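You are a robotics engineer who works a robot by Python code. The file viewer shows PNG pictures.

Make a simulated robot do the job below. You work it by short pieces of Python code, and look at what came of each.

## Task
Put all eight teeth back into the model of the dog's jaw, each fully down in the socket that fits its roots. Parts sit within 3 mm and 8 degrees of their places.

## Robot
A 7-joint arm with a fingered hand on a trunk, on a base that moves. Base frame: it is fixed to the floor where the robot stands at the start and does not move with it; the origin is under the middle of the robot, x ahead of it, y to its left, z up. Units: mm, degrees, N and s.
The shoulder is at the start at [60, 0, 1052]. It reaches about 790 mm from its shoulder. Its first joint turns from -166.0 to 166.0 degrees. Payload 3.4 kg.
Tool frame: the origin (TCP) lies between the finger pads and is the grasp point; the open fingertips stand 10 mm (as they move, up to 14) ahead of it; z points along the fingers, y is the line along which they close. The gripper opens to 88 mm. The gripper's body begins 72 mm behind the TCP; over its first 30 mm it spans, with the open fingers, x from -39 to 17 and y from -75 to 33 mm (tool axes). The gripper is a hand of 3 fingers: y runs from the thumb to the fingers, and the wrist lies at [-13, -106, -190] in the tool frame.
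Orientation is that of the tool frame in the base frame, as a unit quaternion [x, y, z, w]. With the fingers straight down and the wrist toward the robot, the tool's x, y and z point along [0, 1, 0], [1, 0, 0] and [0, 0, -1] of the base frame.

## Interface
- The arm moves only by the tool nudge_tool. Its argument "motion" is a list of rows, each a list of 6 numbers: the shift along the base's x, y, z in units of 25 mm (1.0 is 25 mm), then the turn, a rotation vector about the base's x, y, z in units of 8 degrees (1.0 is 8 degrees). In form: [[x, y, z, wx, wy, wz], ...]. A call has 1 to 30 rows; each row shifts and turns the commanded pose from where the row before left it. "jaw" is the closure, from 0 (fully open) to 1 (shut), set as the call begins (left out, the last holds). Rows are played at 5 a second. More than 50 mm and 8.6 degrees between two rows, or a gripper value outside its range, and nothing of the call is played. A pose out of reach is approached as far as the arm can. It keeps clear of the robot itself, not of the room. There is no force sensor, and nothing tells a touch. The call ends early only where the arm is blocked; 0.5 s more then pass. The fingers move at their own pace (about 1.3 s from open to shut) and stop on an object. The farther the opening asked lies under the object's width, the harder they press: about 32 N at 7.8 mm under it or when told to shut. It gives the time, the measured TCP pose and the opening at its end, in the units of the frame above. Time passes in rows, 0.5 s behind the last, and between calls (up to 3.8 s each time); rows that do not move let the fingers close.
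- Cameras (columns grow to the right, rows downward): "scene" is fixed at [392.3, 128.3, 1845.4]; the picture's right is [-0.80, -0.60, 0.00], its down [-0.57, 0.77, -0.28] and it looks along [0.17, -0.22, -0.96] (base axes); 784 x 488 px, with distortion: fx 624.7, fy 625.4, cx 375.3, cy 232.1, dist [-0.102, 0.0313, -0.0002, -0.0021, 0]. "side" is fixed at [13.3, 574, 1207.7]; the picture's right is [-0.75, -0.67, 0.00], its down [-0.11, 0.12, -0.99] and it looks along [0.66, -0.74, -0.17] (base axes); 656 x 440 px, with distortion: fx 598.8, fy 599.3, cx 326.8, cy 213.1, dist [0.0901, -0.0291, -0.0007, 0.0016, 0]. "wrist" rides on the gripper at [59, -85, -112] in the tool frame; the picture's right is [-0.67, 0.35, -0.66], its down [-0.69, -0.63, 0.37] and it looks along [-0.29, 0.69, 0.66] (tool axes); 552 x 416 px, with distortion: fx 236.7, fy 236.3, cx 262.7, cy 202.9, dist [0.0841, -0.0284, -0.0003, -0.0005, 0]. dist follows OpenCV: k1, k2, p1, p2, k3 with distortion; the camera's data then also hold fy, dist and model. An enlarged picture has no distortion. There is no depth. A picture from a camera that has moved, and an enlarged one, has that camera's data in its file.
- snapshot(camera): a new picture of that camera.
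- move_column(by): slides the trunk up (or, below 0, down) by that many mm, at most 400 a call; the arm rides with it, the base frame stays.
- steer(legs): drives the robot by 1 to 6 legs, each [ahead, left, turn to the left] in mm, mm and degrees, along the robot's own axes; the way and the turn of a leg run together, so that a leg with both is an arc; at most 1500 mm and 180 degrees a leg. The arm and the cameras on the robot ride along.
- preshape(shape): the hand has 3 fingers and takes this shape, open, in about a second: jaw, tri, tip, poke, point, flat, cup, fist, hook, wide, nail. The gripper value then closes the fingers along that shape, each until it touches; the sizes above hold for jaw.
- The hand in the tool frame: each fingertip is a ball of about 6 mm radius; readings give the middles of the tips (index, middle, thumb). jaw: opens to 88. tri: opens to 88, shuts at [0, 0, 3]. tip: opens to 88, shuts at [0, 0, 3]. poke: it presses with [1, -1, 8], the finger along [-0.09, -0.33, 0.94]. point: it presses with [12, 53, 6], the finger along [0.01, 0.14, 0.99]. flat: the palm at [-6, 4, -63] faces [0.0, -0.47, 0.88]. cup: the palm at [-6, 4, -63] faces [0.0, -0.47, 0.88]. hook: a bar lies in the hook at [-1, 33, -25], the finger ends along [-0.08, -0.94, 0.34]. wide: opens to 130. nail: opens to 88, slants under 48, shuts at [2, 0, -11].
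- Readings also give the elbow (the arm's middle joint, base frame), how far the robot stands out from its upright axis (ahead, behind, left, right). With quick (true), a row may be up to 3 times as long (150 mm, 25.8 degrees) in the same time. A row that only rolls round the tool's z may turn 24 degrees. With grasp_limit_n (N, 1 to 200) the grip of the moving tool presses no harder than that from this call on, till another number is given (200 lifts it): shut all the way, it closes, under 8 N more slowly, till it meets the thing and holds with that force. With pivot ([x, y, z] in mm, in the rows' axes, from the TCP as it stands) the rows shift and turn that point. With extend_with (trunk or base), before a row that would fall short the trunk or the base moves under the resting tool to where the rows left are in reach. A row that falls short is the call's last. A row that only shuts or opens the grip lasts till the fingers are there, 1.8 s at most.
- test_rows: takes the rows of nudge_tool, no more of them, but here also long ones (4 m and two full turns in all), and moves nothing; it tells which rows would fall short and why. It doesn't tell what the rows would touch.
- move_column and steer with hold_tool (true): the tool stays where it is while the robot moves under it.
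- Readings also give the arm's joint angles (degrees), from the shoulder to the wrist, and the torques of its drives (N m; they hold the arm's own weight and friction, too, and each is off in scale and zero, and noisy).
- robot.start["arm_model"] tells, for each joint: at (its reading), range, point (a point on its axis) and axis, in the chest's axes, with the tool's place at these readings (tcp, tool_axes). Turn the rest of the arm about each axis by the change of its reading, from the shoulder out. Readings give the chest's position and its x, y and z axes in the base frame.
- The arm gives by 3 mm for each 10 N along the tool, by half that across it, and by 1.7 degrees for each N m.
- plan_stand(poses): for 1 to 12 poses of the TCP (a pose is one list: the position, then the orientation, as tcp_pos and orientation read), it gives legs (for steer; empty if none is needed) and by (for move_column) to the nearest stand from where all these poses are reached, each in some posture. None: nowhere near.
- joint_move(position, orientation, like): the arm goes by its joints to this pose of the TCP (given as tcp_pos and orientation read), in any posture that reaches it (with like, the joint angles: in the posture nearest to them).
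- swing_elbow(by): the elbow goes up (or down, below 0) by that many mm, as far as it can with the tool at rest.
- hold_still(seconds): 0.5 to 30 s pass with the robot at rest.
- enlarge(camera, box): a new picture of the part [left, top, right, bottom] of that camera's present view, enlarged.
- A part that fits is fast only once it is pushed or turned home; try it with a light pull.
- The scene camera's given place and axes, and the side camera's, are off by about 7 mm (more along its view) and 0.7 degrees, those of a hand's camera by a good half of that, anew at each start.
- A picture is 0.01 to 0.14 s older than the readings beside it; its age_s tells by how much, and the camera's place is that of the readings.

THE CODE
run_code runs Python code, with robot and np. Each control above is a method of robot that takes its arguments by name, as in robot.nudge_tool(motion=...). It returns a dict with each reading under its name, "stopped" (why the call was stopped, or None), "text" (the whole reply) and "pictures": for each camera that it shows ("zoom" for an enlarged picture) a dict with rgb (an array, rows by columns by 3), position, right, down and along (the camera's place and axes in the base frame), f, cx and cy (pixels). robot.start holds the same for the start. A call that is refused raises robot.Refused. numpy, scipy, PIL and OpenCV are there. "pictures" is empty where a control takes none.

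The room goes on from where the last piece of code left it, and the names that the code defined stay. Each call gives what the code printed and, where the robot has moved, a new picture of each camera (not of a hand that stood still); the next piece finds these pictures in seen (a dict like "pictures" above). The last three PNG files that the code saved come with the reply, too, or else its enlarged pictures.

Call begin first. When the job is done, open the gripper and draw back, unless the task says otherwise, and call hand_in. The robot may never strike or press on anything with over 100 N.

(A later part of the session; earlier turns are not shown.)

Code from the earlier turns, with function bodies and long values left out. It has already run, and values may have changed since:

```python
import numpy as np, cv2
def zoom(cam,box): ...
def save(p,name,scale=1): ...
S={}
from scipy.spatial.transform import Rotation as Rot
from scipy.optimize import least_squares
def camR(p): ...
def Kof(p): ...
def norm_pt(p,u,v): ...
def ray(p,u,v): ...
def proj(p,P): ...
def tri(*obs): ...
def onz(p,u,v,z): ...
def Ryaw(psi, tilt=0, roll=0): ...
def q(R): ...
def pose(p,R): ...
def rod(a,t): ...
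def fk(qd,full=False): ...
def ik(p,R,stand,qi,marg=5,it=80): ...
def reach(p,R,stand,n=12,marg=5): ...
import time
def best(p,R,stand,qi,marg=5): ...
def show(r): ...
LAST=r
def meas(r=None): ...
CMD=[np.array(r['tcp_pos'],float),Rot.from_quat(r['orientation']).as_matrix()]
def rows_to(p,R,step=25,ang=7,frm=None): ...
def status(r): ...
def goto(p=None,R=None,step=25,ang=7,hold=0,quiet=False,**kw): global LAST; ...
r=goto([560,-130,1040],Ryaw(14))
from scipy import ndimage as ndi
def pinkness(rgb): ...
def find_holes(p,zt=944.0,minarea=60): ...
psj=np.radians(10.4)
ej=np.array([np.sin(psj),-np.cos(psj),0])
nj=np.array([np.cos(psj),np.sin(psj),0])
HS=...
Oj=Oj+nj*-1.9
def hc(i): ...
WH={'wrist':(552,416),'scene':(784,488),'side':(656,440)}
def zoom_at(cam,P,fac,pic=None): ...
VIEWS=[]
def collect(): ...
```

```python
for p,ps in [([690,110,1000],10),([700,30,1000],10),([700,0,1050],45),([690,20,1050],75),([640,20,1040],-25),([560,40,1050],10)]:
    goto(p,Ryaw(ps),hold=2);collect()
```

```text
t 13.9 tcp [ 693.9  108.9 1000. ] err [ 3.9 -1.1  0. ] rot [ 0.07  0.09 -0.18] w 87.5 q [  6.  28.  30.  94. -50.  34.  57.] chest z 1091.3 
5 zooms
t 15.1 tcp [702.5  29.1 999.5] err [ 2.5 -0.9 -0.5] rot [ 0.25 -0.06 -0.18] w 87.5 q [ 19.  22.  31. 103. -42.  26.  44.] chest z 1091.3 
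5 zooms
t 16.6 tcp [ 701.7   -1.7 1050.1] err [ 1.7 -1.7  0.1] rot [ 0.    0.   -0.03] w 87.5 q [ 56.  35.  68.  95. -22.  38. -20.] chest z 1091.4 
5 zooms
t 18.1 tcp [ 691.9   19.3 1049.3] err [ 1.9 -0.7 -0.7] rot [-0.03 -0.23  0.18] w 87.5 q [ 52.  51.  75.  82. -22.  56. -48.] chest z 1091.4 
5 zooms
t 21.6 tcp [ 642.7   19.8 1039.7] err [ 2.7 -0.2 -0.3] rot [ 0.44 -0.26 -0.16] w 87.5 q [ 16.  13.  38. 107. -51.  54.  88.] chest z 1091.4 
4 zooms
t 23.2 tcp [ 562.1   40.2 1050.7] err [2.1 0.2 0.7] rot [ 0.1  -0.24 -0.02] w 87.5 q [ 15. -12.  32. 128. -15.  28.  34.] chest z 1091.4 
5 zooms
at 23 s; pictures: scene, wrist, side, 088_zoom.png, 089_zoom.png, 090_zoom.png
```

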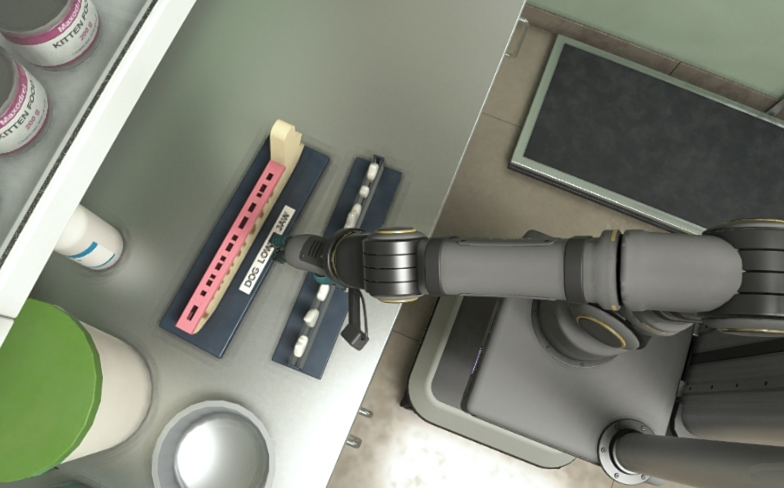

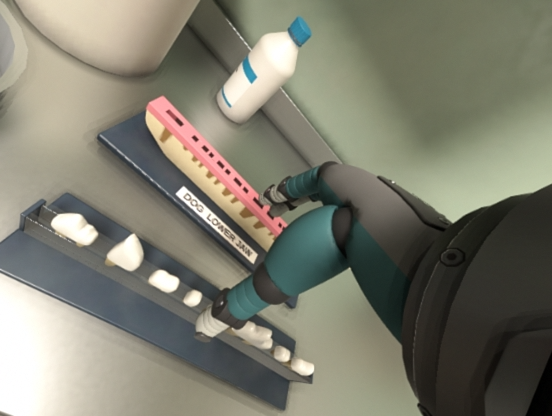

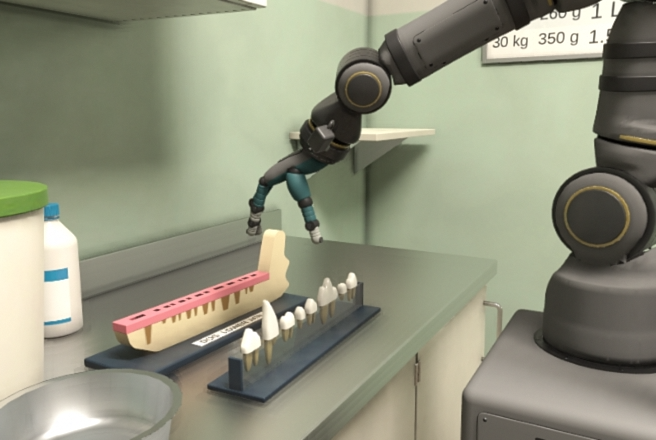

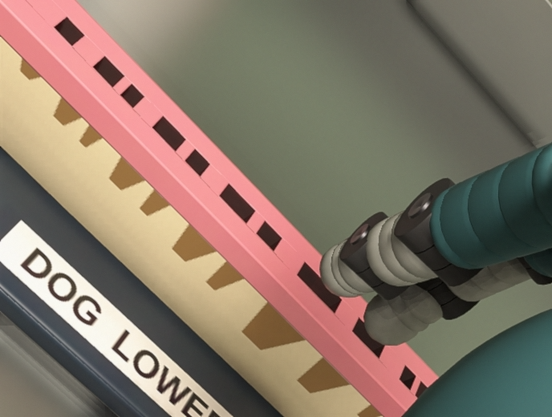

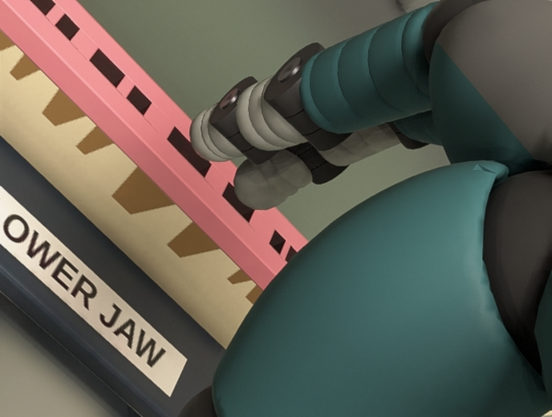

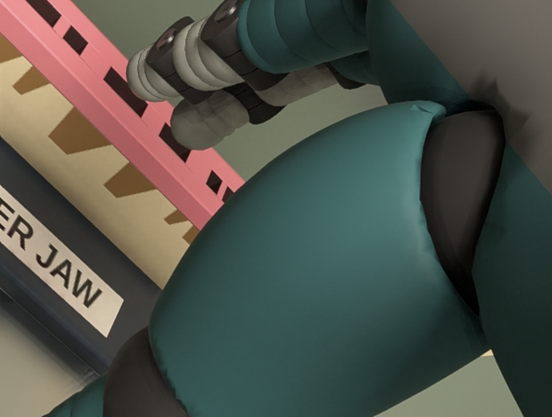

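```python
def hole_blobs(p,minarea=40):
    a=p['rgb'].astype(float)
    g=a[...,0]-0.5*(a[...,1]+a[...,2])
    pink=(a[...,0]>125)&(g>35)&(a[...,2]>a[...,1]-12)
    lab,n=ndi.label(~pink);out=[]
    for i,sl in enumerate(ndi.find_objects(lab),1):
        m=lab==i;A=m.sum()
        if A<minarea or A>20000 or m[:3].any() or m[-3:].any() or m[:,:3].any() or m[:,-3:].any(): continue
        if np.median(a[...,0][m])>130: continue
        c=max(cv2.findContours(m.astype(np.uint8),cv2.RETR_EXTERNAL,cv2.CHAIN_APPROX_NONE)[0],key=len)[:,0].astype(float)
        out.append(dict(c=c,cen=np.array(ndi.center_of_mass(m))[::-1],A=A))
    return out
def refine_quad(p,quad):
    # subpixel edges on red channel
    Rr=p['rgb'][...,0].astype(float);cen=quad.mean(0);lines=[]
    for k in range(4):
        a,b=quad[k],quad[(k+1)%4];d=(b-a);L=np.linalg.norm(d);d/=L;n=np.array([d[1],-d[0]])
        if n@(a-cen)<0:n=-n
        pts=[];ts=np.arange(-3,3.01,0.25)
        for f in np.linspace(0.25,0.75,max(3,int(L/2))):
            o=a+f*L*d;xy=o+ts[:,None]*n
            v=ndi.map_coordinates(Rr,[xy[:,1],xy[:,0]],order=1,mode='nearest');lo,hi=v[:4].mean(),v[-4:].mean()
            if hi-lo<35: continue
            h=(lo+hi)/2;j=np.where((v[:-1]<h)&(v[1:]>=h))[0]
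            if len(j)==0: continue
            j=j[0];pts.append(ts[j]+0.25*(h-v[j])/(v[j+1]-v[j]))
        if len(pts)<2: return None
        lines.append((n,n@a+np.median(pts)))
    return np.array([np.linalg.solve(np.array([lines[k-1][0],lines[k][0]]),[lines[k-1][1],lines[k][1]]) for k in range(4)])
def hole_corners(i,O=None,psi=None,hs=None,w=8.0):
    O=Oj if O is None else O;psi=psj if psi is None else psi;hs=HS if hs is None else hs
    e=np.array([np.sin(psi),-np.cos(psi),0]);n=np.array([np.cos(psi),np.sin(psi),0])
    return np.array([O+e*hs[i,0]-n*w/2,O+e*hs[i,1]-n*w/2,O+e*hs[i,1]+n*w/2,O+e*hs[i,0]+n*w/2])
def parea(q_): return 0.5*abs(np.cross(q_[2]-q_[0],q_[3]-q_[1]))
def detect(p,maxshift=80):
    B=hole_blobs(p)
    if len(B)<2: return []
    Q=[proj(p,hole_corners(i)) for i in range(13)];C=np.array([x.mean(0) for x in Q]);Ar=np.array([parea(x) for x in Q])
    best_=None
    for b in B:
        for i in range(13):
            sh=b['cen']-C[i]
            if np.linalg.norm(sh)>maxshift: continue
            sc_=0;ms=[]
            for b2 in B:
                d=np.linalg.norm(C+sh-b2['cen'],axis=1);j=d.argmin();tol=0.3*np.sqrt(Ar[j])+1
                if d[j]<tol and 0.7<b2['A']/Ar[j]<1.35: sc_+=1-0.3*d[j]/tol;ms.append((j,b2))
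            if best_ is None or sc_>best_[0]: best_=(sc_,ms)
    out=[]
    if best_ is None or len(best_[1])<2: return out
    for j,b in best_[1]:
        qd=Q[j]+b['cen']-C[j]
        for _ in range(2):
            qd=refine_quad(p,qd) if qd is not None else None
        if qd is not None: out.append((j,qd))
    return out
import warnings;warnings.filterwarnings('ignore')
S['s1']=zoom('side',[110,275,220,349]);S['s2']=zoom('side',[150,260,260,334])
OBS=[]
for vi,V in enumerate(VIEWS):
    got=set()
    for z in V['zs']:
        for j,qd in detect(z): OBS.append(('w',vi,z,j,qd));got.add(int(j))
    print(vi,sorted(got))
for k in ('j1','j2','j3'):
    d=detect(S[k]);OBS+=[('sc',0,S[k],j,qd) for j,qd in d];print(k,[int(j) for j,_ in d])
for k in ('s1','s2','t3'):
    d=detect(S[k]);OBS+=[('sd',0,S[k],j,qd) for j,qd in d];print(k,[int(j) for j,_ in d])
```

```text
0 [1, 2, 3, 4, 5, 6, 7, 8, 9, 10, 11, 12]
1 [1, 2, 3, 4, 5, 6, 7, 8, 9, 10, 11, 12]
2 [1, 2, 3, 4, 5, 6, 7, 8, 9, 10]
3 [1, 2, 3, 4, 5, 7, 12]
4 [1, 2, 3, 4, 5, 9, 10, 11, 12]
5 [1, 2, 3, 4, 5, 6, 7, 8, 9]
6 [1, 2, 3, 4, 5, 6, 7, 8, 9, 10, 11]
7 [1, 2, 3, 4, 5, 6, 7, 8, 9, 10, 11, 12]
8 [2, 3, 4, 5, 6, 7, 8, 9, 10, 11, 12]
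9 [1, 2, 3, 4, 5, 6, 7, 10]
j1 [4, 3, 2, 1]
j2 [8, 7, 6, 5, 4, 3]
j3 [12, 11, 10, 9]
s1 [7, 6, 5, 4, 3, 2, 1]
s2 [12, 11, 10, 9, 8, 7, 6, 5, 4, 3, 2, 1]
t3 [12, 11, 10, 9, 8, 7, 6]
at 23 s; pictures: 092_zoom.png, 093_zoom.png
```

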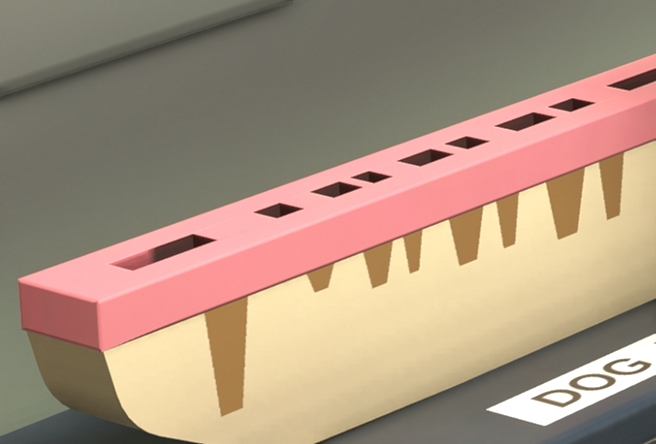

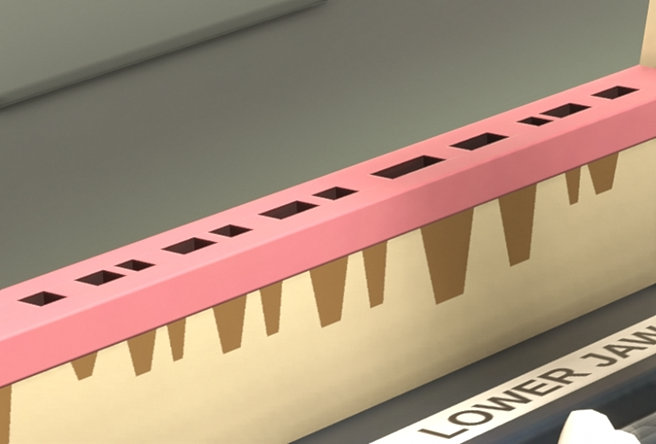

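```python
def corr_pic(p,d):
    # d: 6-vector correction in camera frame (mm, deg)
    R=camR(p);Rc=Rot.from_rotvec(np.radians(d[3:])).as_matrix()
    o=dict(p);o['position']=np.array(p['position'])+R.T@d[:3];Rn=Rc.T@R
    o['right'],o['down'],o['along']=Rn;return o
def world_shift(p,d,c):
    Rw=Rot.from_rotvec(np.radians(d[3:])).as_matrix();o=dict(p)
    o['position']=c+Rw@(np.array(p['position'])-c)+d[:3];o['right'],o['down'],o['along']=camR(p)@Rw.T;return o
NV=len(VIEWS)
EXTRA=[]  # (point id, kind, view, pic, uv)
def unpack(x):
    return dict(O=x[:3],psi=x[3],w=x[4],hs=x[5:31].reshape(13,2),cw=x[31:37],sc=x[37:43],sd=x[43:49],pv=x[49:49+6*NV].reshape(NV,6),pts=x[49+6*NV:].reshape(-1,3))
def fixpic(kind,vi,p,U):
    if kind=='w': return corr_pic(world_shift(p,U['pv'][vi],VIEWS[vi]['pose'][0]),U['cw'])
    return corr_pic(p,U[kind])
def resid(x,detail=False):
    U=unpack(x);res=[];cache={};det=[]
    for kind,vi,p,j,qd in OBS:
        if id(p) not in cache: cache[id(p)]=fixpic(kind,vi,p,U)
        e=(proj(cache[id(p)],hole_corners(j,U['O'],U['psi'],U['hs'],U['w']))-qd).ravel();res.append(e/0.7);det.append((kind,vi,j,np.abs(e).max()))
    for pid,kind,vi,p,uv in EXTRA:
        if id(p) not in cache: cache[id(p)]=fixpic(kind,vi,p,U)
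        e=proj(cache[id(p)],U['pts'][pid])[0]-uv;res.append(e/0.7);det.append((kind,vi,'p%d'%pid,np.abs(e).max()))
    if detail: return det
    res+=[U['cw']/[3,3,3,.4,.4,.4],U['sc']/[6,6,10,.7,.7,.7],U['sd']/[6,6,10,.7,.7,.7],(U['pv']/[.6,.6,.6,.15,.15,.15]).ravel(),(U['hs']-HS).ravel()/1.0,[(U['hs'][1,0]-HS[1,0])/0.01]]
    return np.concatenate(res)
x0=np.r_[Oj,psj,8.0,HS.ravel(),np.zeros(18+6*NV)]
t=time.time();sol=least_squares(resid,x0,x_scale='jac',max_nfev=15);U=unpack(sol.x);print(time.time()-t,sol.cost)
for k in U: print(k,U[k] if k!='psi' else np.degrees(U[k]))
d=resid(sol.x,True);print(sorted(d,key=lambda a:-a[3])[:10],np.median([a[3] for a in d]))
for vi,V in enumerate(VIEWS): print(vi,V['pose'][0]+U['pv'][vi,:3]-V['cmd'][0], np.degrees(Rot.from_matrix(Rot.from_rotvec(np.radians(U['pv'][vi,3:])).as_matrix()@V['pose'][1]@V['cmd'][1].T).as_rotvec()))
```

```text
17.527775049209595 335.4536719337836
O [681.97 210.03 938.21]
psi 10.123189624433158
w 7.821718456007775
hs [[ 18.4   41.5 ]
 [ 58.5   66.27]
 [ 75.18  83.96]
 [ 87.32  93.06]
 [101.72 112.54]
 [116.91 124.18]
 [133.37 146.71]
 [151.62 160.4 ]
 [172.39 192.37]
 [201.85 216.74]
 [228.28 234.51]
 [237.41 250.26]
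 [258.78 270.59]]
cw [-0.45  1.24 -5.55  0.07  0.84 -0.34]
sc [-5.09  5.44  7.42 -0.27  0.24  0.29]
sd [13.45  9.41 -2.06  0.09 -0.61  0.2 ]
pv [[-2.03 -1.65  0.7   0.04  0.1  -0.01]
 [ 0.74 -0.21  0.58 -0.03 -0.04 -0.  ]
 [-0.27 -0.39  0.   -0.1   0.   -0.06]
 [ 0.01  0.34 -0.84  0.06 -0.04 -0.01]
 [ 0.79  0.21 -0.96  0.07 -0.3   0.07]
 [ 0.55  0.44 -0.14 -0.06 -0.04 -0.03]
 [ 0.3   0.85  0.22 -0.08  0.04 -0.04]
 [ 0.18 -0.19  0.24 -0.25  0.06  0.07]
 [ 0.62  0.37  0.22  0.08 -0.16  0.04]
 [-0.78  0.22  0.11 -0.13 -0.05 -0.03]]
pts []
[('sd', 0, np.int64(1), np.float64(1.3443933646394726)), ('w', 7, np.int64(12), np.float64(1.3369666266430045)), ('sd', 0, np.int64(8), np.float64(1.3150866348753993)), ('sd', 0, np.int64(12), np.float64(1.2427148980228822)), ('w', 7, np.int64(8), np.float64(1.234803299629391)), ('sd', 0, np.int64(6), np.float64(1.2345898648170532)), ('w', 7, np.int64(8), np.float64(1.21638572375619)), ('sd', 0, np.int64(8), np.float64(1.2110055966248865)), ('sd', 0, np.int64(7), np.float64(1.2055196380514417)), ('sd', 0, np.int64(11), np.float64(1.1989107093579605))] 0.4769024323372477
0 [-0.03 -1.95  0.3 ] [-0.03  0.01  0.12]
1 [ 2.94 -1.51 -0.12] [-0.1  -0.13  0.13]
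2 [ 2.53 -0.19  0.6 ] [-0.15 -0.41 -0.08]
3 [ 1.91 -1.26  0.16] [ 0.31 -0.1  -0.03]
4 [ 4.69 -0.89 -0.96] [ 0.14 -0.21 -0.12]
5 [ 3.05 -0.46 -0.64] [ 0.18 -0.1  -0.21]
6 [ 2.   -0.85  0.32] [-0.08  0.04 -0.07]
7 [ 2.08 -0.89 -0.46] [-0.28 -0.16  0.26]
8 [ 3.32  0.17 -0.08] [ 0.52 -0.42 -0.13]
9 [1.32 0.42 0.81] [-0.03 -0.28 -0.05]
at 23 s; pictures: none, as the robot has not moved
```

```python
RACKP=[[525,135,925],[545,80,935],[560,20,930],[585,-70,935],[608,-170,925]]
def collect_rack():
    V=VIEWS[-1];V['rz']=[]
    for P in RACKP:
        u,v=proj(V['pic'],P)[0];c=camR(V['pic'])@(P-V['pic']['position'])
        V['rz'].append(zoom_at('wrist',P,4,V['pic']) if (c[2]>50 and 15<u<537 and 15<v<400 and c[2]/np.linalg.norm(c)>0.55) else None)
    print([z is not None for z in V['rz']])
def mosaic(ps,name,cols=2,scale=1):
    ims=[(p['rgb'] if isinstance(p,dict) else p) for p in ps if p is not None]
    h=max(i.shape[0] for i in ims);w=max(i.shape[1] for i in ims);rows=(len(ims)+cols-1)//cols
    M=np.zeros((rows*h,cols*w,3),np.uint8)
    for k,i in enumerate(ims): M[k//cols*h:k//cols*h+i.shape[0],k%cols*w:k%cols*w+i.shape[1]]=i
    save(M,name,scale)
collect_rack();mosaic(VIEWS[-1]['rz'],'m1.png',2)
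goto([540,-60,1010],Ryaw(15),hold=2);collect();collect_rack();mosaic(VIEWS[-1]['rz'],'m2.png',2)
```

```text
[True, True, True, True, True]
t 25.5 tcp [ 542.   -61.1 1010.8] err [ 2.  -1.1  0.8] rot [ 0.02 -0.16  0.11] w 87.5 q [  1. -19.   0. 144.   4.  18.  -6.] chest z 1091.4 
5 zooms
[False, True, True, True, True]
at 25 s; pictures: scene, wrist, side, m1.png, m2.png
```

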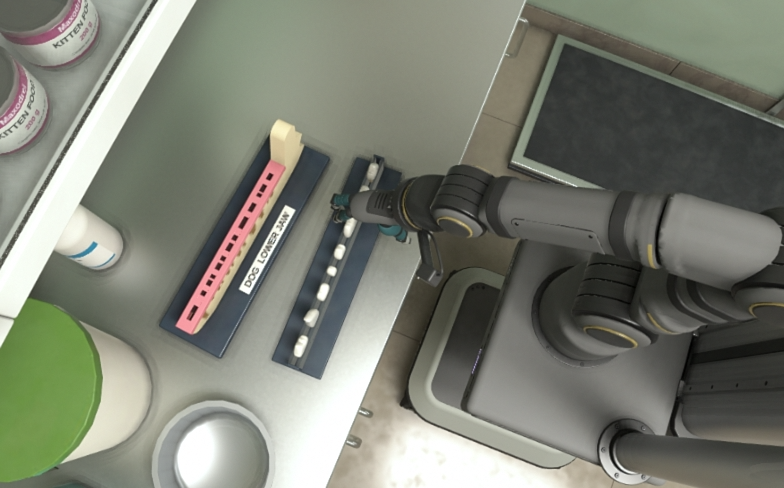

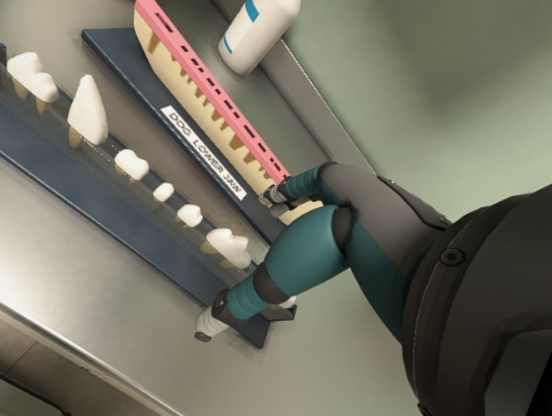

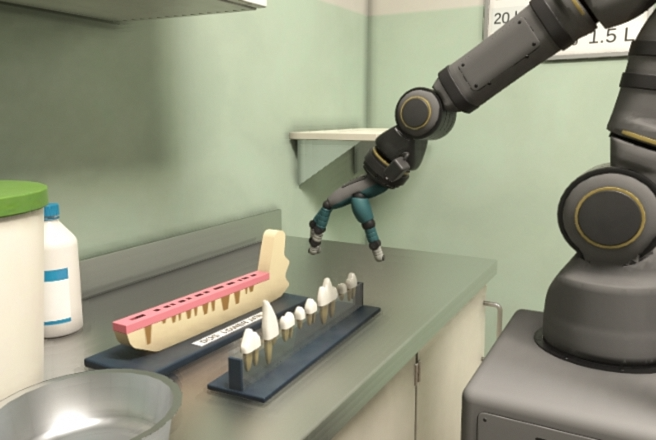

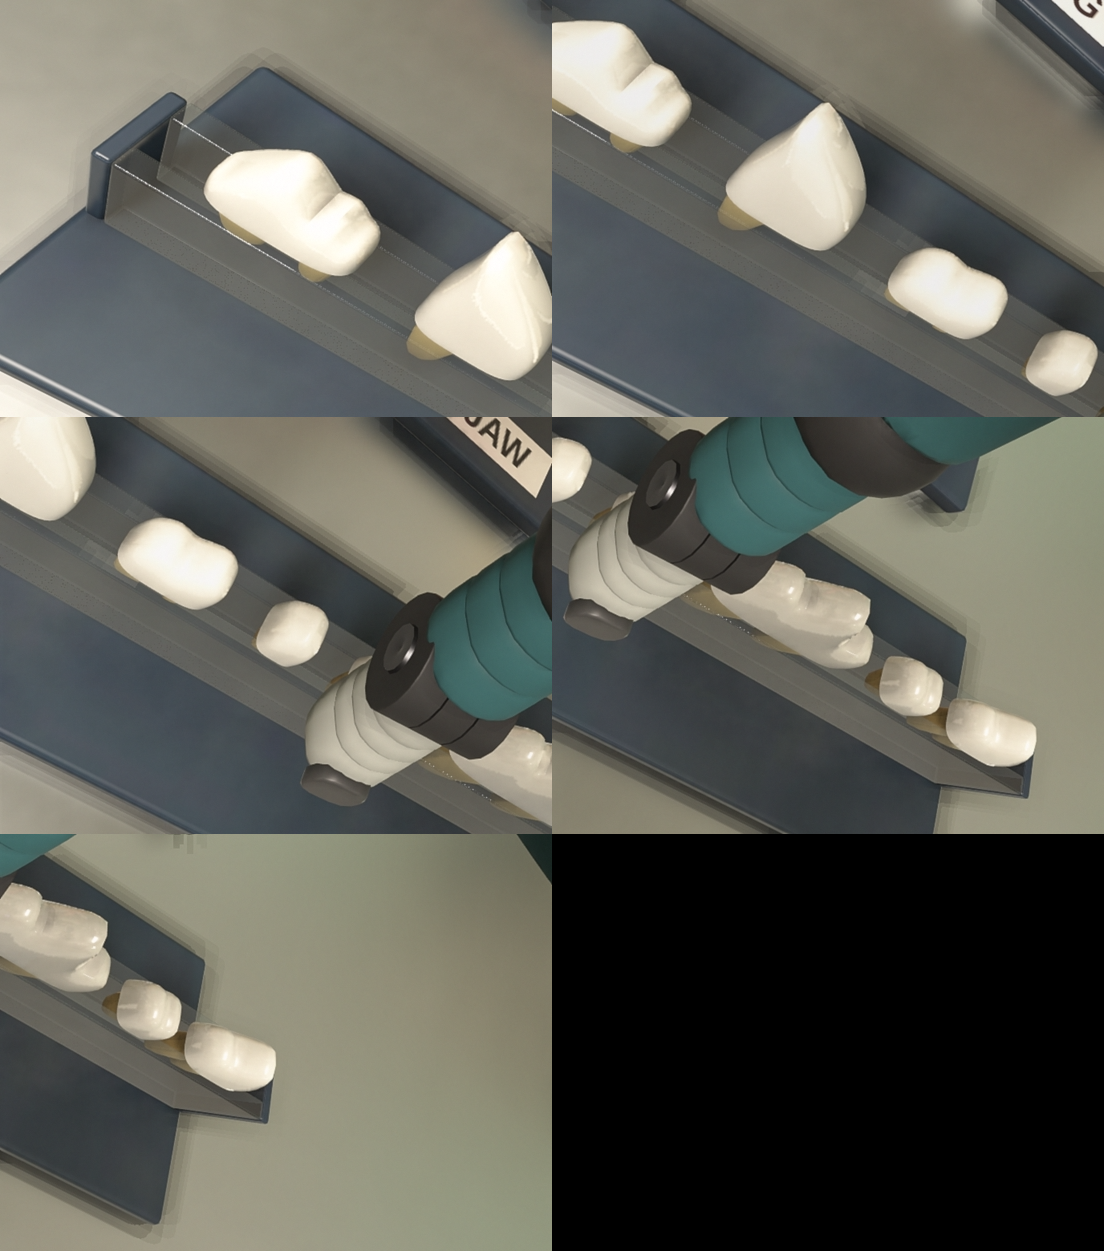

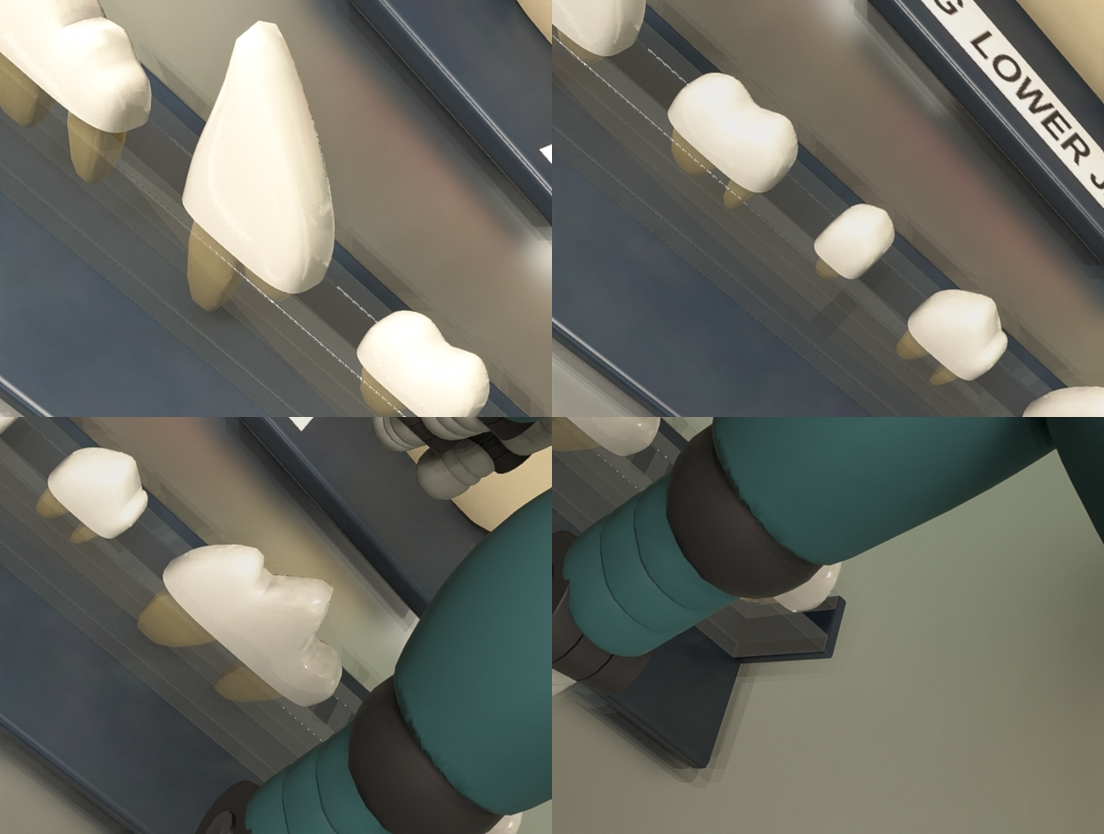

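```python
S['l1']=zoom('side',[175,300,285,374])
vi=len(VIEWS)-1
for z in VIEWS[vi]['zs']:
    for j,qd in detect(z): OBS.append(('w',vi,z,j,qd))
NV=len(VIEWS)
x1=np.r_[sol.x,np.zeros(6)];U=unpack(x1)
Fs=lambda k:fixpic('sc',0,S[k],U);Fd=lambda k:fixpic('sd',0,S[k],U)
print(tri((Fs('j1'),538,162),(Fd('s1'),487,408)))
zl=tri((Fs('j1'),538,162),(Fd('s1'),487,408))[0][2]
LAB=np.array([onz(Fs('j1'),538,162,zl),onz(Fs('j1'),600,192,zl),onz(Fs('j2'),668,4,zl),onz(Fs('j2'),726,32,zl)]);print(LAB)
print('posts',tri((Fs('r3'),538,60),(Fd('t2'),585,89)),tri((Fs('r1'),322,447),(Fd('t1'),155,386)))
print('canine',tri((Fs('r1'),366,150),(Fd('t1'),295,33)), tri((fixpic('w',9,VIEWS[9]['rz'][1],U),824-552,103),(Fd('t1'),295,33)))
tiles=[];cand=[]
allp=[('sc',0,S[k]) for k in ('j1','j2','j3')]+[('sd',0,S[k]) for k in ('s1','l1')]+[('w',vi,z) for vi,V in enumerate(VIEWS) for z in V['zs']+[a for a in V.get('rz',[]) if a is not None]]
for kind,vi,p in allp:
    fp=fixpic(kind,vi,p,U);H,W=p['rgb'].shape[:2]
    for pid,P in enumerate(LAB):
        u,v=proj(fp,P)[0]
        if 12<u<W-12 and 12<v<H-12:
            g=cv2.cvtColor(p['rgb'],cv2.COLOR_RGB2GRAY)
            c=cv2.cornerSubPix(g,np.array([[[u,v]]],np.float32),(9,9),(-1,-1),(3,40,0.01))[0,0]
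            t_=cv2.getRectSubPix(p['rgb'],(40,40),(float(c[0]),float(c[1])));t_=cv2.resize(t_,(120,120),interpolation=cv2.INTER_CUBIC)
            cv2.circle(t_,(60,60),2,(255,0,0),-1);cv2.putText(t_,str(len(cand)),(2,14),0,0.5,(0,255,0),1);tiles.append(t_);cand.append((pid,kind,vi,p,c.astype(float)));print(len(cand)-1,pid,kind,vi,c-[u,v])
mosaic(tiles,'m1.png',8)
```

```text
(array([669.54, 111.82, 886.74]), [0.005892798399995542, 0.0058927983998533235])
[[669.53 111.82 886.74]
 [651.43 108.36 886.74]
 [695.85 -38.05 886.74]
 [678.37 -41.07 886.74]]
posts (array([ 608.96, -186.9 ,  918.81]), [0.10312624333529256, 0.10312624333539436]) (array([515.56, 152.36, 919.2 ]), [0.38977178153494335, 0.3897717815348205])
canine (array([542.21,  91.63, 969.74]), [0.8798829281671446, 0.8798829281670525]) (array([542.41,  92.12, 970.24]), [1.461093972031308, 1.461093972031555])
0 0 sc 0 [-0.48 -0.58]
1 1 sc 0 [-1.54  0.39]
2 3 sc 0 [ 0.34 -0.2 ]
3 2 sc 0 [-1.1  -1.48]
4 3 sc 0 [ 0.74 -0.48]
5 0 sd 0 [-1.55  1.18]
6 1 sd 0 [-2.43  2.02]
7 0 sd 0 [-1.16  1.04]
8 1 sd 0 [-2.19  2.03]
9 2 sd 0 [2.95 0.39]
10 3 sd 0 [2.39 5.04]
11 0 w 0 [-0.16 -0.99]
12 1 w 0 [-0.47 -1.59]
13 2 w 0 [ 0.51 -1.18]
14 2 w 0 [ 0.59 -1.32]
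15 3 w 0 [-0.47 -0.11]
16 0 w 1 [ 1.08 -1.02]
17 2 w 1 [ 1.24 -1.52]
18 3 w 1 [-0.38  0.14]
19 0 w 2 [ 0.75 -1.64]
20 2 w 2 [ 1.  -1.6]
21 3 w 2 [-0.43  0.11]
22 0 w 3 [ 0.63 -1.89]
23 1 w 3 [-0.15 -3.04]
24 2 w 3 [ 0.59 -2.28]
25 2 w 3 [ 0.59 -2.24]
26 3 w 3 [-0.33 -0.58]
27 0 w 4 [ 1.95 -3.85]
28 2 w 4 [ 0.82 -4.91]
29 2 w 4 [ 0.69 -4.89]
30 3 w 4 [-0.55 -2.9 ]
31 2 w 5 [7.34 2.62]
32 0 w 6 [ 1.61 -0.56]
33 0 w 6 [ 1.61 -0.49]
34 2 w 6 [ 3.01 -2.38]
35 2 w 6 [ 3.02 -2.31]
36 0 w 7 [1.36 0.1 ]
37 0 w 7 [1.34 0.07]
38 1 w 7 [ 1.93 -0.74]
39 0 w 7 [1.24 0.19]
40 1 w 7 [ 1.85 -0.81]
41 2 w 7 [ 2.8  -0.45]
42 2 w 8 [-0.21 -2.34]
43 2 w 8 [-0.25 -2.38]
44 0 w 9 [ 0.47 -1.59]
45 1 w 9 [-0.21 -2.37]
46 0 w 9 [ 0.38 -1.56]
47 2 w 9 [ 0.74 -1.63]
48 3 w 9 [-0.36 -0.51]
49 2 w 9 [ 0.56 -1.64]
50 3 w 9 [-0.55 -0.38]
51 3 w 9 [-0.39 -0.36]
52 0 w 10 [ 3.03 -6.77]
53 1 w 10 [ 2.65 -7.32]
54 2 w 10 [ 4.06 -6.9 ]
55 2 w 10 [ 4.11 -6.84]
56 3 w 10 [ 3.12 -5.82]
57 1 w 10 [ 2.6  -7.21]
58 3 w 10 [ 3.18 -5.65]
at 25 s; pictures: m1.png
```

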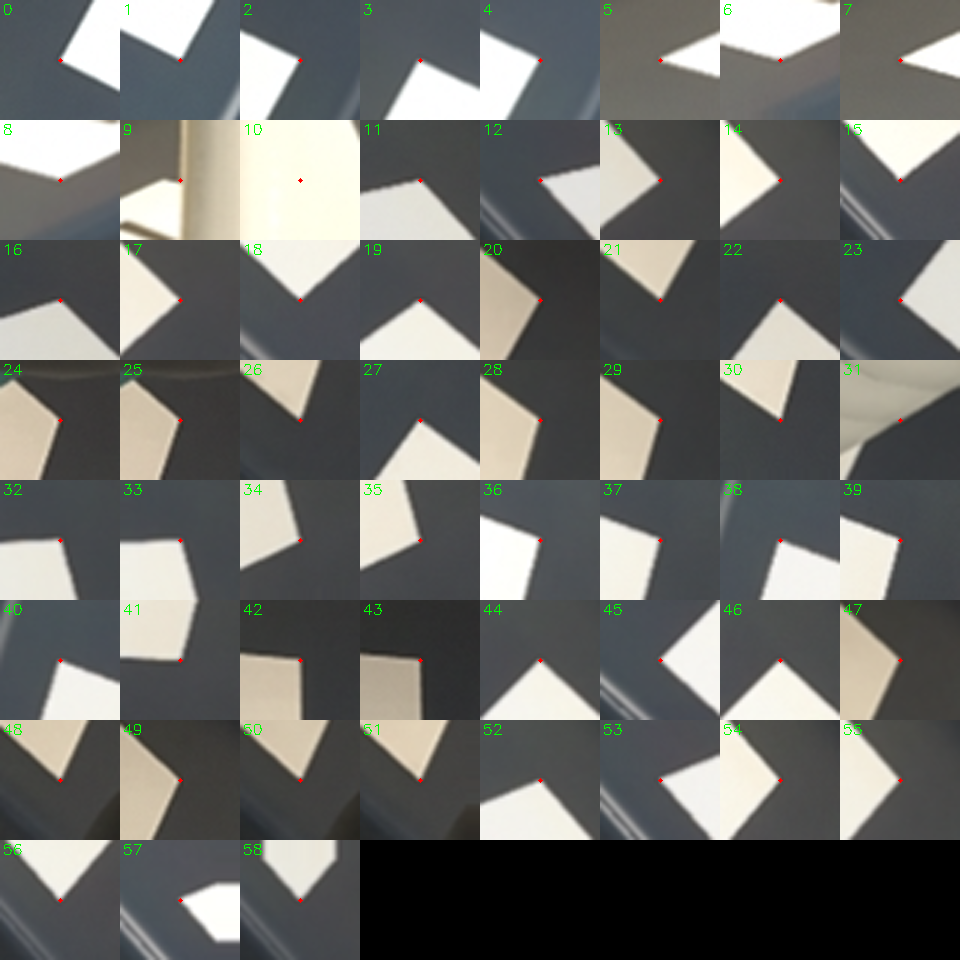

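```python
EXTRA=[c for i,c in enumerate(cand) if i not in (9,10,31)]
EXTRA+=[(4,'sc',0,S['r1'],np.array([290.5,428.5])),(4,'w',9,VIEWS[9]['rz'][0],np.array([138,126.])),(4,'sd',0,S['t1'],np.array([122,377.]))]
x1=np.r_[sol.x,np.zeros(6),LAB.ravel(),524,155,919]
sol=least_squares(resid,x1,x_scale='jac',max_nfev=8);U=unpack(sol.x);print(sol.cost)
for k in U:
    if k!='hs':print(k,U[k] if k!='psi' else np.degrees(U[k]))
d=resid(sol.x,True);print([a for a in d if a[2]=='p4'],sorted(d,key=lambda a:-a[3])[:4],np.median([a[3] for a in d]))
Oj=U['O'].copy();psj=U['psi'];HS=U['hs'].copy();ej=np.array([np.sin(psj),-np.cos(psj),0]);nj=np.array([np.cos(psj),np.sin(psj),0])
def fx(p,kind): return corr_pic(p,U[{'wrist':'cw','scene':'sc','side':'sd'}[kind]])
print(onz(Fs('r1'),290.5,428.5,U['pts'][4,2]),onz(Fs('r3'),506.5,54,U['pts'][4,2]))
```

```text
369.4834643788459
O [681.94 210.01 938.52]
psi 10.138322960802487
w 7.799824655766816
cw [-0.08  1.16 -5.46  0.05  0.76 -0.35]
sc [ 0.83  4.22  8.68 -0.35 -0.12  0.31]
sd [ 9.14  9.43  1.17  0.09 -0.41  0.09]
pv [[-1.86 -1.47  0.63  0.04 -0.   -0.01]
 [ 0.93 -0.05  0.53 -0.02 -0.1   0.01]
 [-0.15 -0.37  0.03 -0.08 -0.05 -0.03]
 [ 0.05  0.32 -0.56  0.06 -0.04  0.01]
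 [ 1.    0.31 -0.7   0.03 -0.05  0.08]
 [ 0.59  0.55 -0.05 -0.08 -0.04 -0.02]
 [ 0.43  1.02  0.31 -0.08  0.06 -0.06]
 [ 0.21 -0.15  0.24 -0.17  0.03  0.08]
 [ 0.73  0.45  0.35  0.04 -0.16  0.04]
 [-0.69 -0.14  0.29 -0.08 -0.09  0.07]
 [-1.13 -0.43 -0.93  0.    0.12 -0.17]]
pts [[669.91 112.09 887.11]
 [651.82 108.98 887.02]
 [696.55 -37.64 887.12]
 [678.55 -40.83 886.84]
 [524.51 153.83 919.79]]
[('sc', 0, 'p4', np.float64(0.9746238385850461)), ('w', 9, 'p4', np.float64(0.7157863759491079)), ('sd', 0, 'p4', np.float64(0.23556560973889873))] [('w', 7, np.int64(12), np.float64(1.3471714593615047)), ('sd', 0, np.int64(1), np.float64(1.3186956182512404)), ('sd', 0, np.int64(8), np.float64(1.2889133709177827)), ('w', 7, np.int64(8), np.float64(1.2506352264738325))] 0.44104436277103787
[524.56 153.59 919.79] [ 616.6  -182.45  919.79]
at 25 s; pictures: none, as the robot has not moved
```

```python
Or=np.array([524.56,153.59,0.]);psr=np.radians(15.32);er=np.array([np.sin(psr),-np.cos(psr),0]);nr=np.array([np.cos(psr),np.sin(psr),0]);ez=np.array([0,0,1.])
def rect(pics,O,a,b,ar,br,ppm=6,grid=5,lab=10):
    if isinstance(pics,dict): pics=[pics]
    A=np.arange(ar[0],ar[1],1/ppm);B=np.arange(br[1],br[0],-1/ppm)
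    P=(O+A[None,:,None]*a+B[:,None,None]*b).reshape(-1,3);out=np.zeros((len(B),len(A),3),np.uint8);bestd=np.full((len(B),len(A)),0.)
    for p in pics:
        uv=proj(p,P).reshape(len(B),len(A),2).astype(np.float32);H,W=p['rgb'].shape[:2]
        dd=np.minimum(np.minimum(uv[...,0],W-1-uv[...,0]),np.minimum(uv[...,1],H-1-uv[...,1]))
        im=cv2.remap(p['rgb'],uv[...,0],uv[...,1],cv2.INTER_CUBIC);m=dd>bestd;out[m]=im[m];bestd[m]=dd[m]
    if grid:
        ov=out.copy()
        for s in np.arange(np.ceil(ar[0]/grid)*grid,ar[1],grid):
            x=int(round((s-ar[0])*ppm));cv2.line(ov,(x,0),(x,len(B)),(0,255,255) if s%lab==0 else (0,120,255),1)
        for s in np.arange(np.ceil(br[0]/grid)*grid,br[1],grid):
            y=int(round((br[1]-s)*ppm));cv2.line(ov,(0,y),(len(A),y),(0,255,255) if s%lab==0 else (0,120,255),1)
        out=cv2.addWeighted(out,0.75,ov,0.25,0)
        for s in np.arange(np.ceil(ar[0]/lab)*lab,ar[1],lab): cv2.putText(out,'%d'%s,(int((s-ar[0])*ppm)+1,11),0,0.38,(255,0,0),1)
        for s in np.arange(np.ceil(br[0]/lab)*lab,br[1],lab): cv2.putText(out,'%d'%s,(0,int((br[1]-s)*ppm)-1),0,0.38,(255,0,0),1)
    return out
sp=[fx(S[k],'side') for k in ('t1','t2','l1')]
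mosaic([rect(sp,Or,er,ez,(0,180),(880,975),6),rect(sp,Or,er,ez,(170,350),(880,975),6)],'m1.png',1)
tp=[fx(S[k],'scene') for k in ('r1','r2','r3')]
mosaic([rect(tp,Or+ez*922,er,nr,(0,180),(-20,20),6),rect(tp,Or+ez*922,er,nr,(170,350),(-20,20),6)],'m2.png',1)
jp=[fx(S[k],'side') for k in ('s1','s2','t3')]
O_=Oj*[1,1,0]-nj*11.5
mosaic([rect(jp,O_,ej,ez,(0,150),(890,945),7),rect(jp,O_,ej,ez,(140,290),(890,945),7)],'m3.png',1)
print(HS)
```

```text
[[ 18.4   41.5 ]
 [ 58.5   66.27]
 [ 75.18  83.95]
 [ 87.3   93.04]
 [101.69 112.51]
 [116.87 124.14]
 [133.32 146.65]
 [151.55 160.32]
 [172.3  192.27]
 [201.73 216.6 ]
 [228.13 234.36]
 [237.26 250.09]
 [258.6  270.39]]
at 25 s; pictures: m1.png, m2.png, m3.png
```

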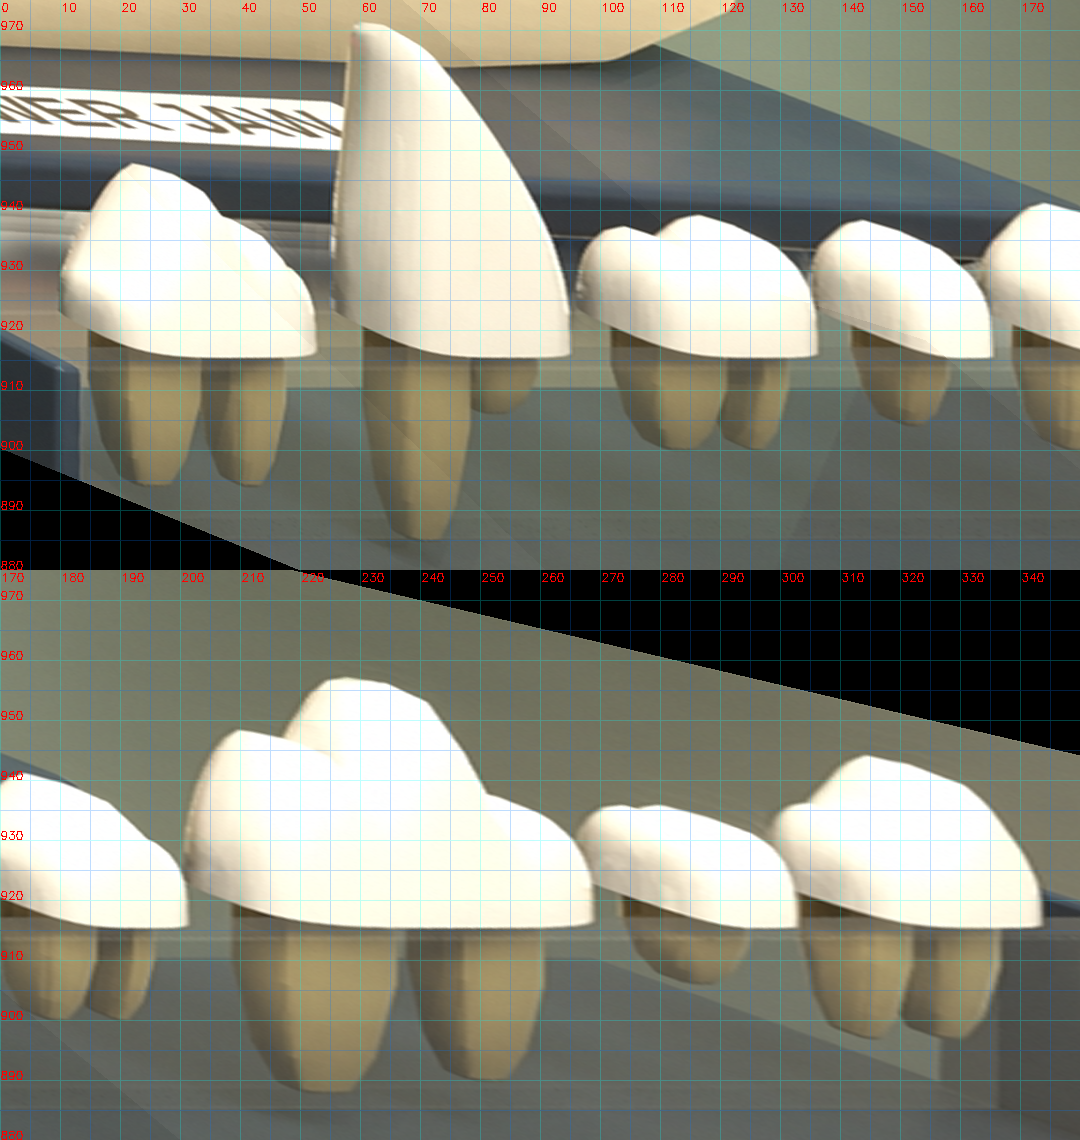

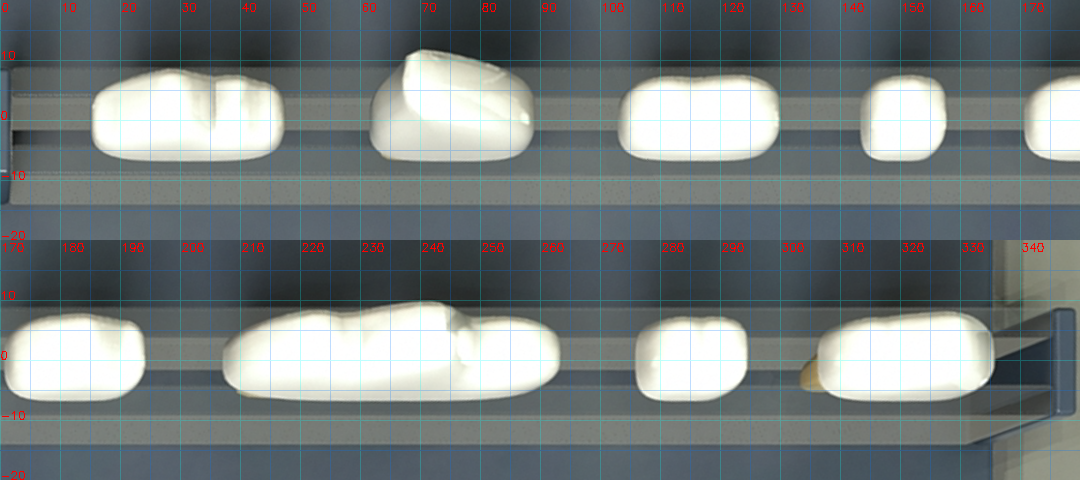

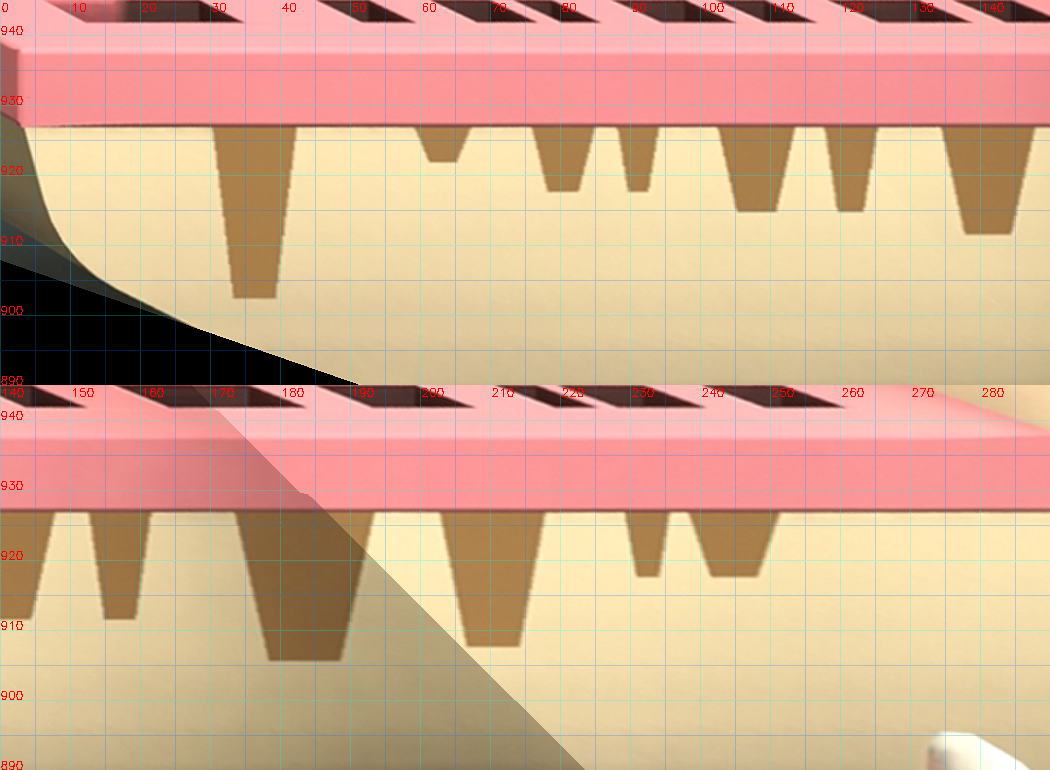

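```python
goto([620,60,1020],Ryaw(15.3),hold=1)
def tips(r=None): return np.array((r or LAST)['fingertips'])
def jaw(v,n=2,**kw):
    global LAST
    LAST=robot.nudge_tool(motion=[[0.]*6]*n,jaw=v,**kw);print('jaw',v,'w',LAST['grip_width'],LAST['fingertips'],LAST['stopped'] or '');return LAST
def shape(s):
    global LAST
    LAST=robot.preshape(shape=s);print(s,LAST['grip_width'],LAST['fingertips'])
def look(P,cams=('side','wrist','scene'),fac=6):
    out={}
    for c in cams:
        pic=robot.snapshot(camera=c)['pictures'][c]
        out[c]=fx(zoom_at(c,P,fac if c!='wrist' else min(fac,4),fx(pic,c)),c)
    return out
ims=[]
for s in ('jaw','tri','tip'):
    shape(s)
    for v in (0.5,0.7,0.85): jaw(v)
    L=look(CMD[0]+[0,0,10],('side','wrist'));ims+=[L['side'],L['wrist']]
mosaic(ims,'m1.png',2)
```

```text
t 27.1 tcp [ 622.6   60.1 1020.6] err [2.6 0.1 0.6] rot [-0.09  0.07 -0.19] w 87.5 q [  7.   6.  23. 116. -28.  24.  37.] chest z 1091.4 
jaw 87.5 [[5.0, 49.5, 1.8], [-9.3, 50.6, 2.9], [-0.6, -49.9, 1.0]]
jaw 0.5 w 43.2 [[5.8, 27.6, 2.7], [-9.2, 28.1, 3.4], [0.4, -27.8, 1.8]] 
jaw 0.7 w 27.0 [[4.8, 19.3, 3.1], [-9.2, 18.8, 4.5], [0.3, -19.3, 1.9]] 
jaw 0.85 w 12.5 [[4.2, 12.0, 3.3], [-9.7, 11.5, 3.0], [0.5, -11.8, 2.1]] 
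tri 84.6 [[8.2, 47.7, 1.8], [-7.4, 49.1, 4.0], [-0.1, -49.5, 2.2]]
jaw 0.5 w 42.8 [[7.3, 27.2, 3.3], [-6.9, 27.2, 3.0], [-0.2, -28.2, 2.7]] 
jaw 0.7 w 28.6 [[7.0, 18.3, 3.4], [-6.8, 19.3, 2.9], [-0.1, -19.0, 1.5]] 
jaw 0.85 w 11.7 [[7.3, 12.2, 3.2], [-7.3, 10.0, 2.1], [1.4, -7.6, 1.1]] 
tip 75.5 [[0.7, 49.3, 1.9], [-8.1, -2.6, -37.8], [-0.4, -48.5, 1.3]]
jaw 0.5 w 42.6 [[0.1, 27.3, 3.0], [-8.0, -3.3, -39.7], [0.4, -27.4, 1.5]] 
jaw 0.7 w 22.9 [[-0.1, 17.1, 2.4], [-6.4, -2.7, -38.5], [-0.2, -18.2, 1.1]] 
jaw 0.85 w 14.1 [[1.9, 11.4, 2.6], [-6.4, -2.6, -40.2], [-0.7, -11.7, 2.1]]
at 43 s; pictures: scene, wrist, side, m1.png
```

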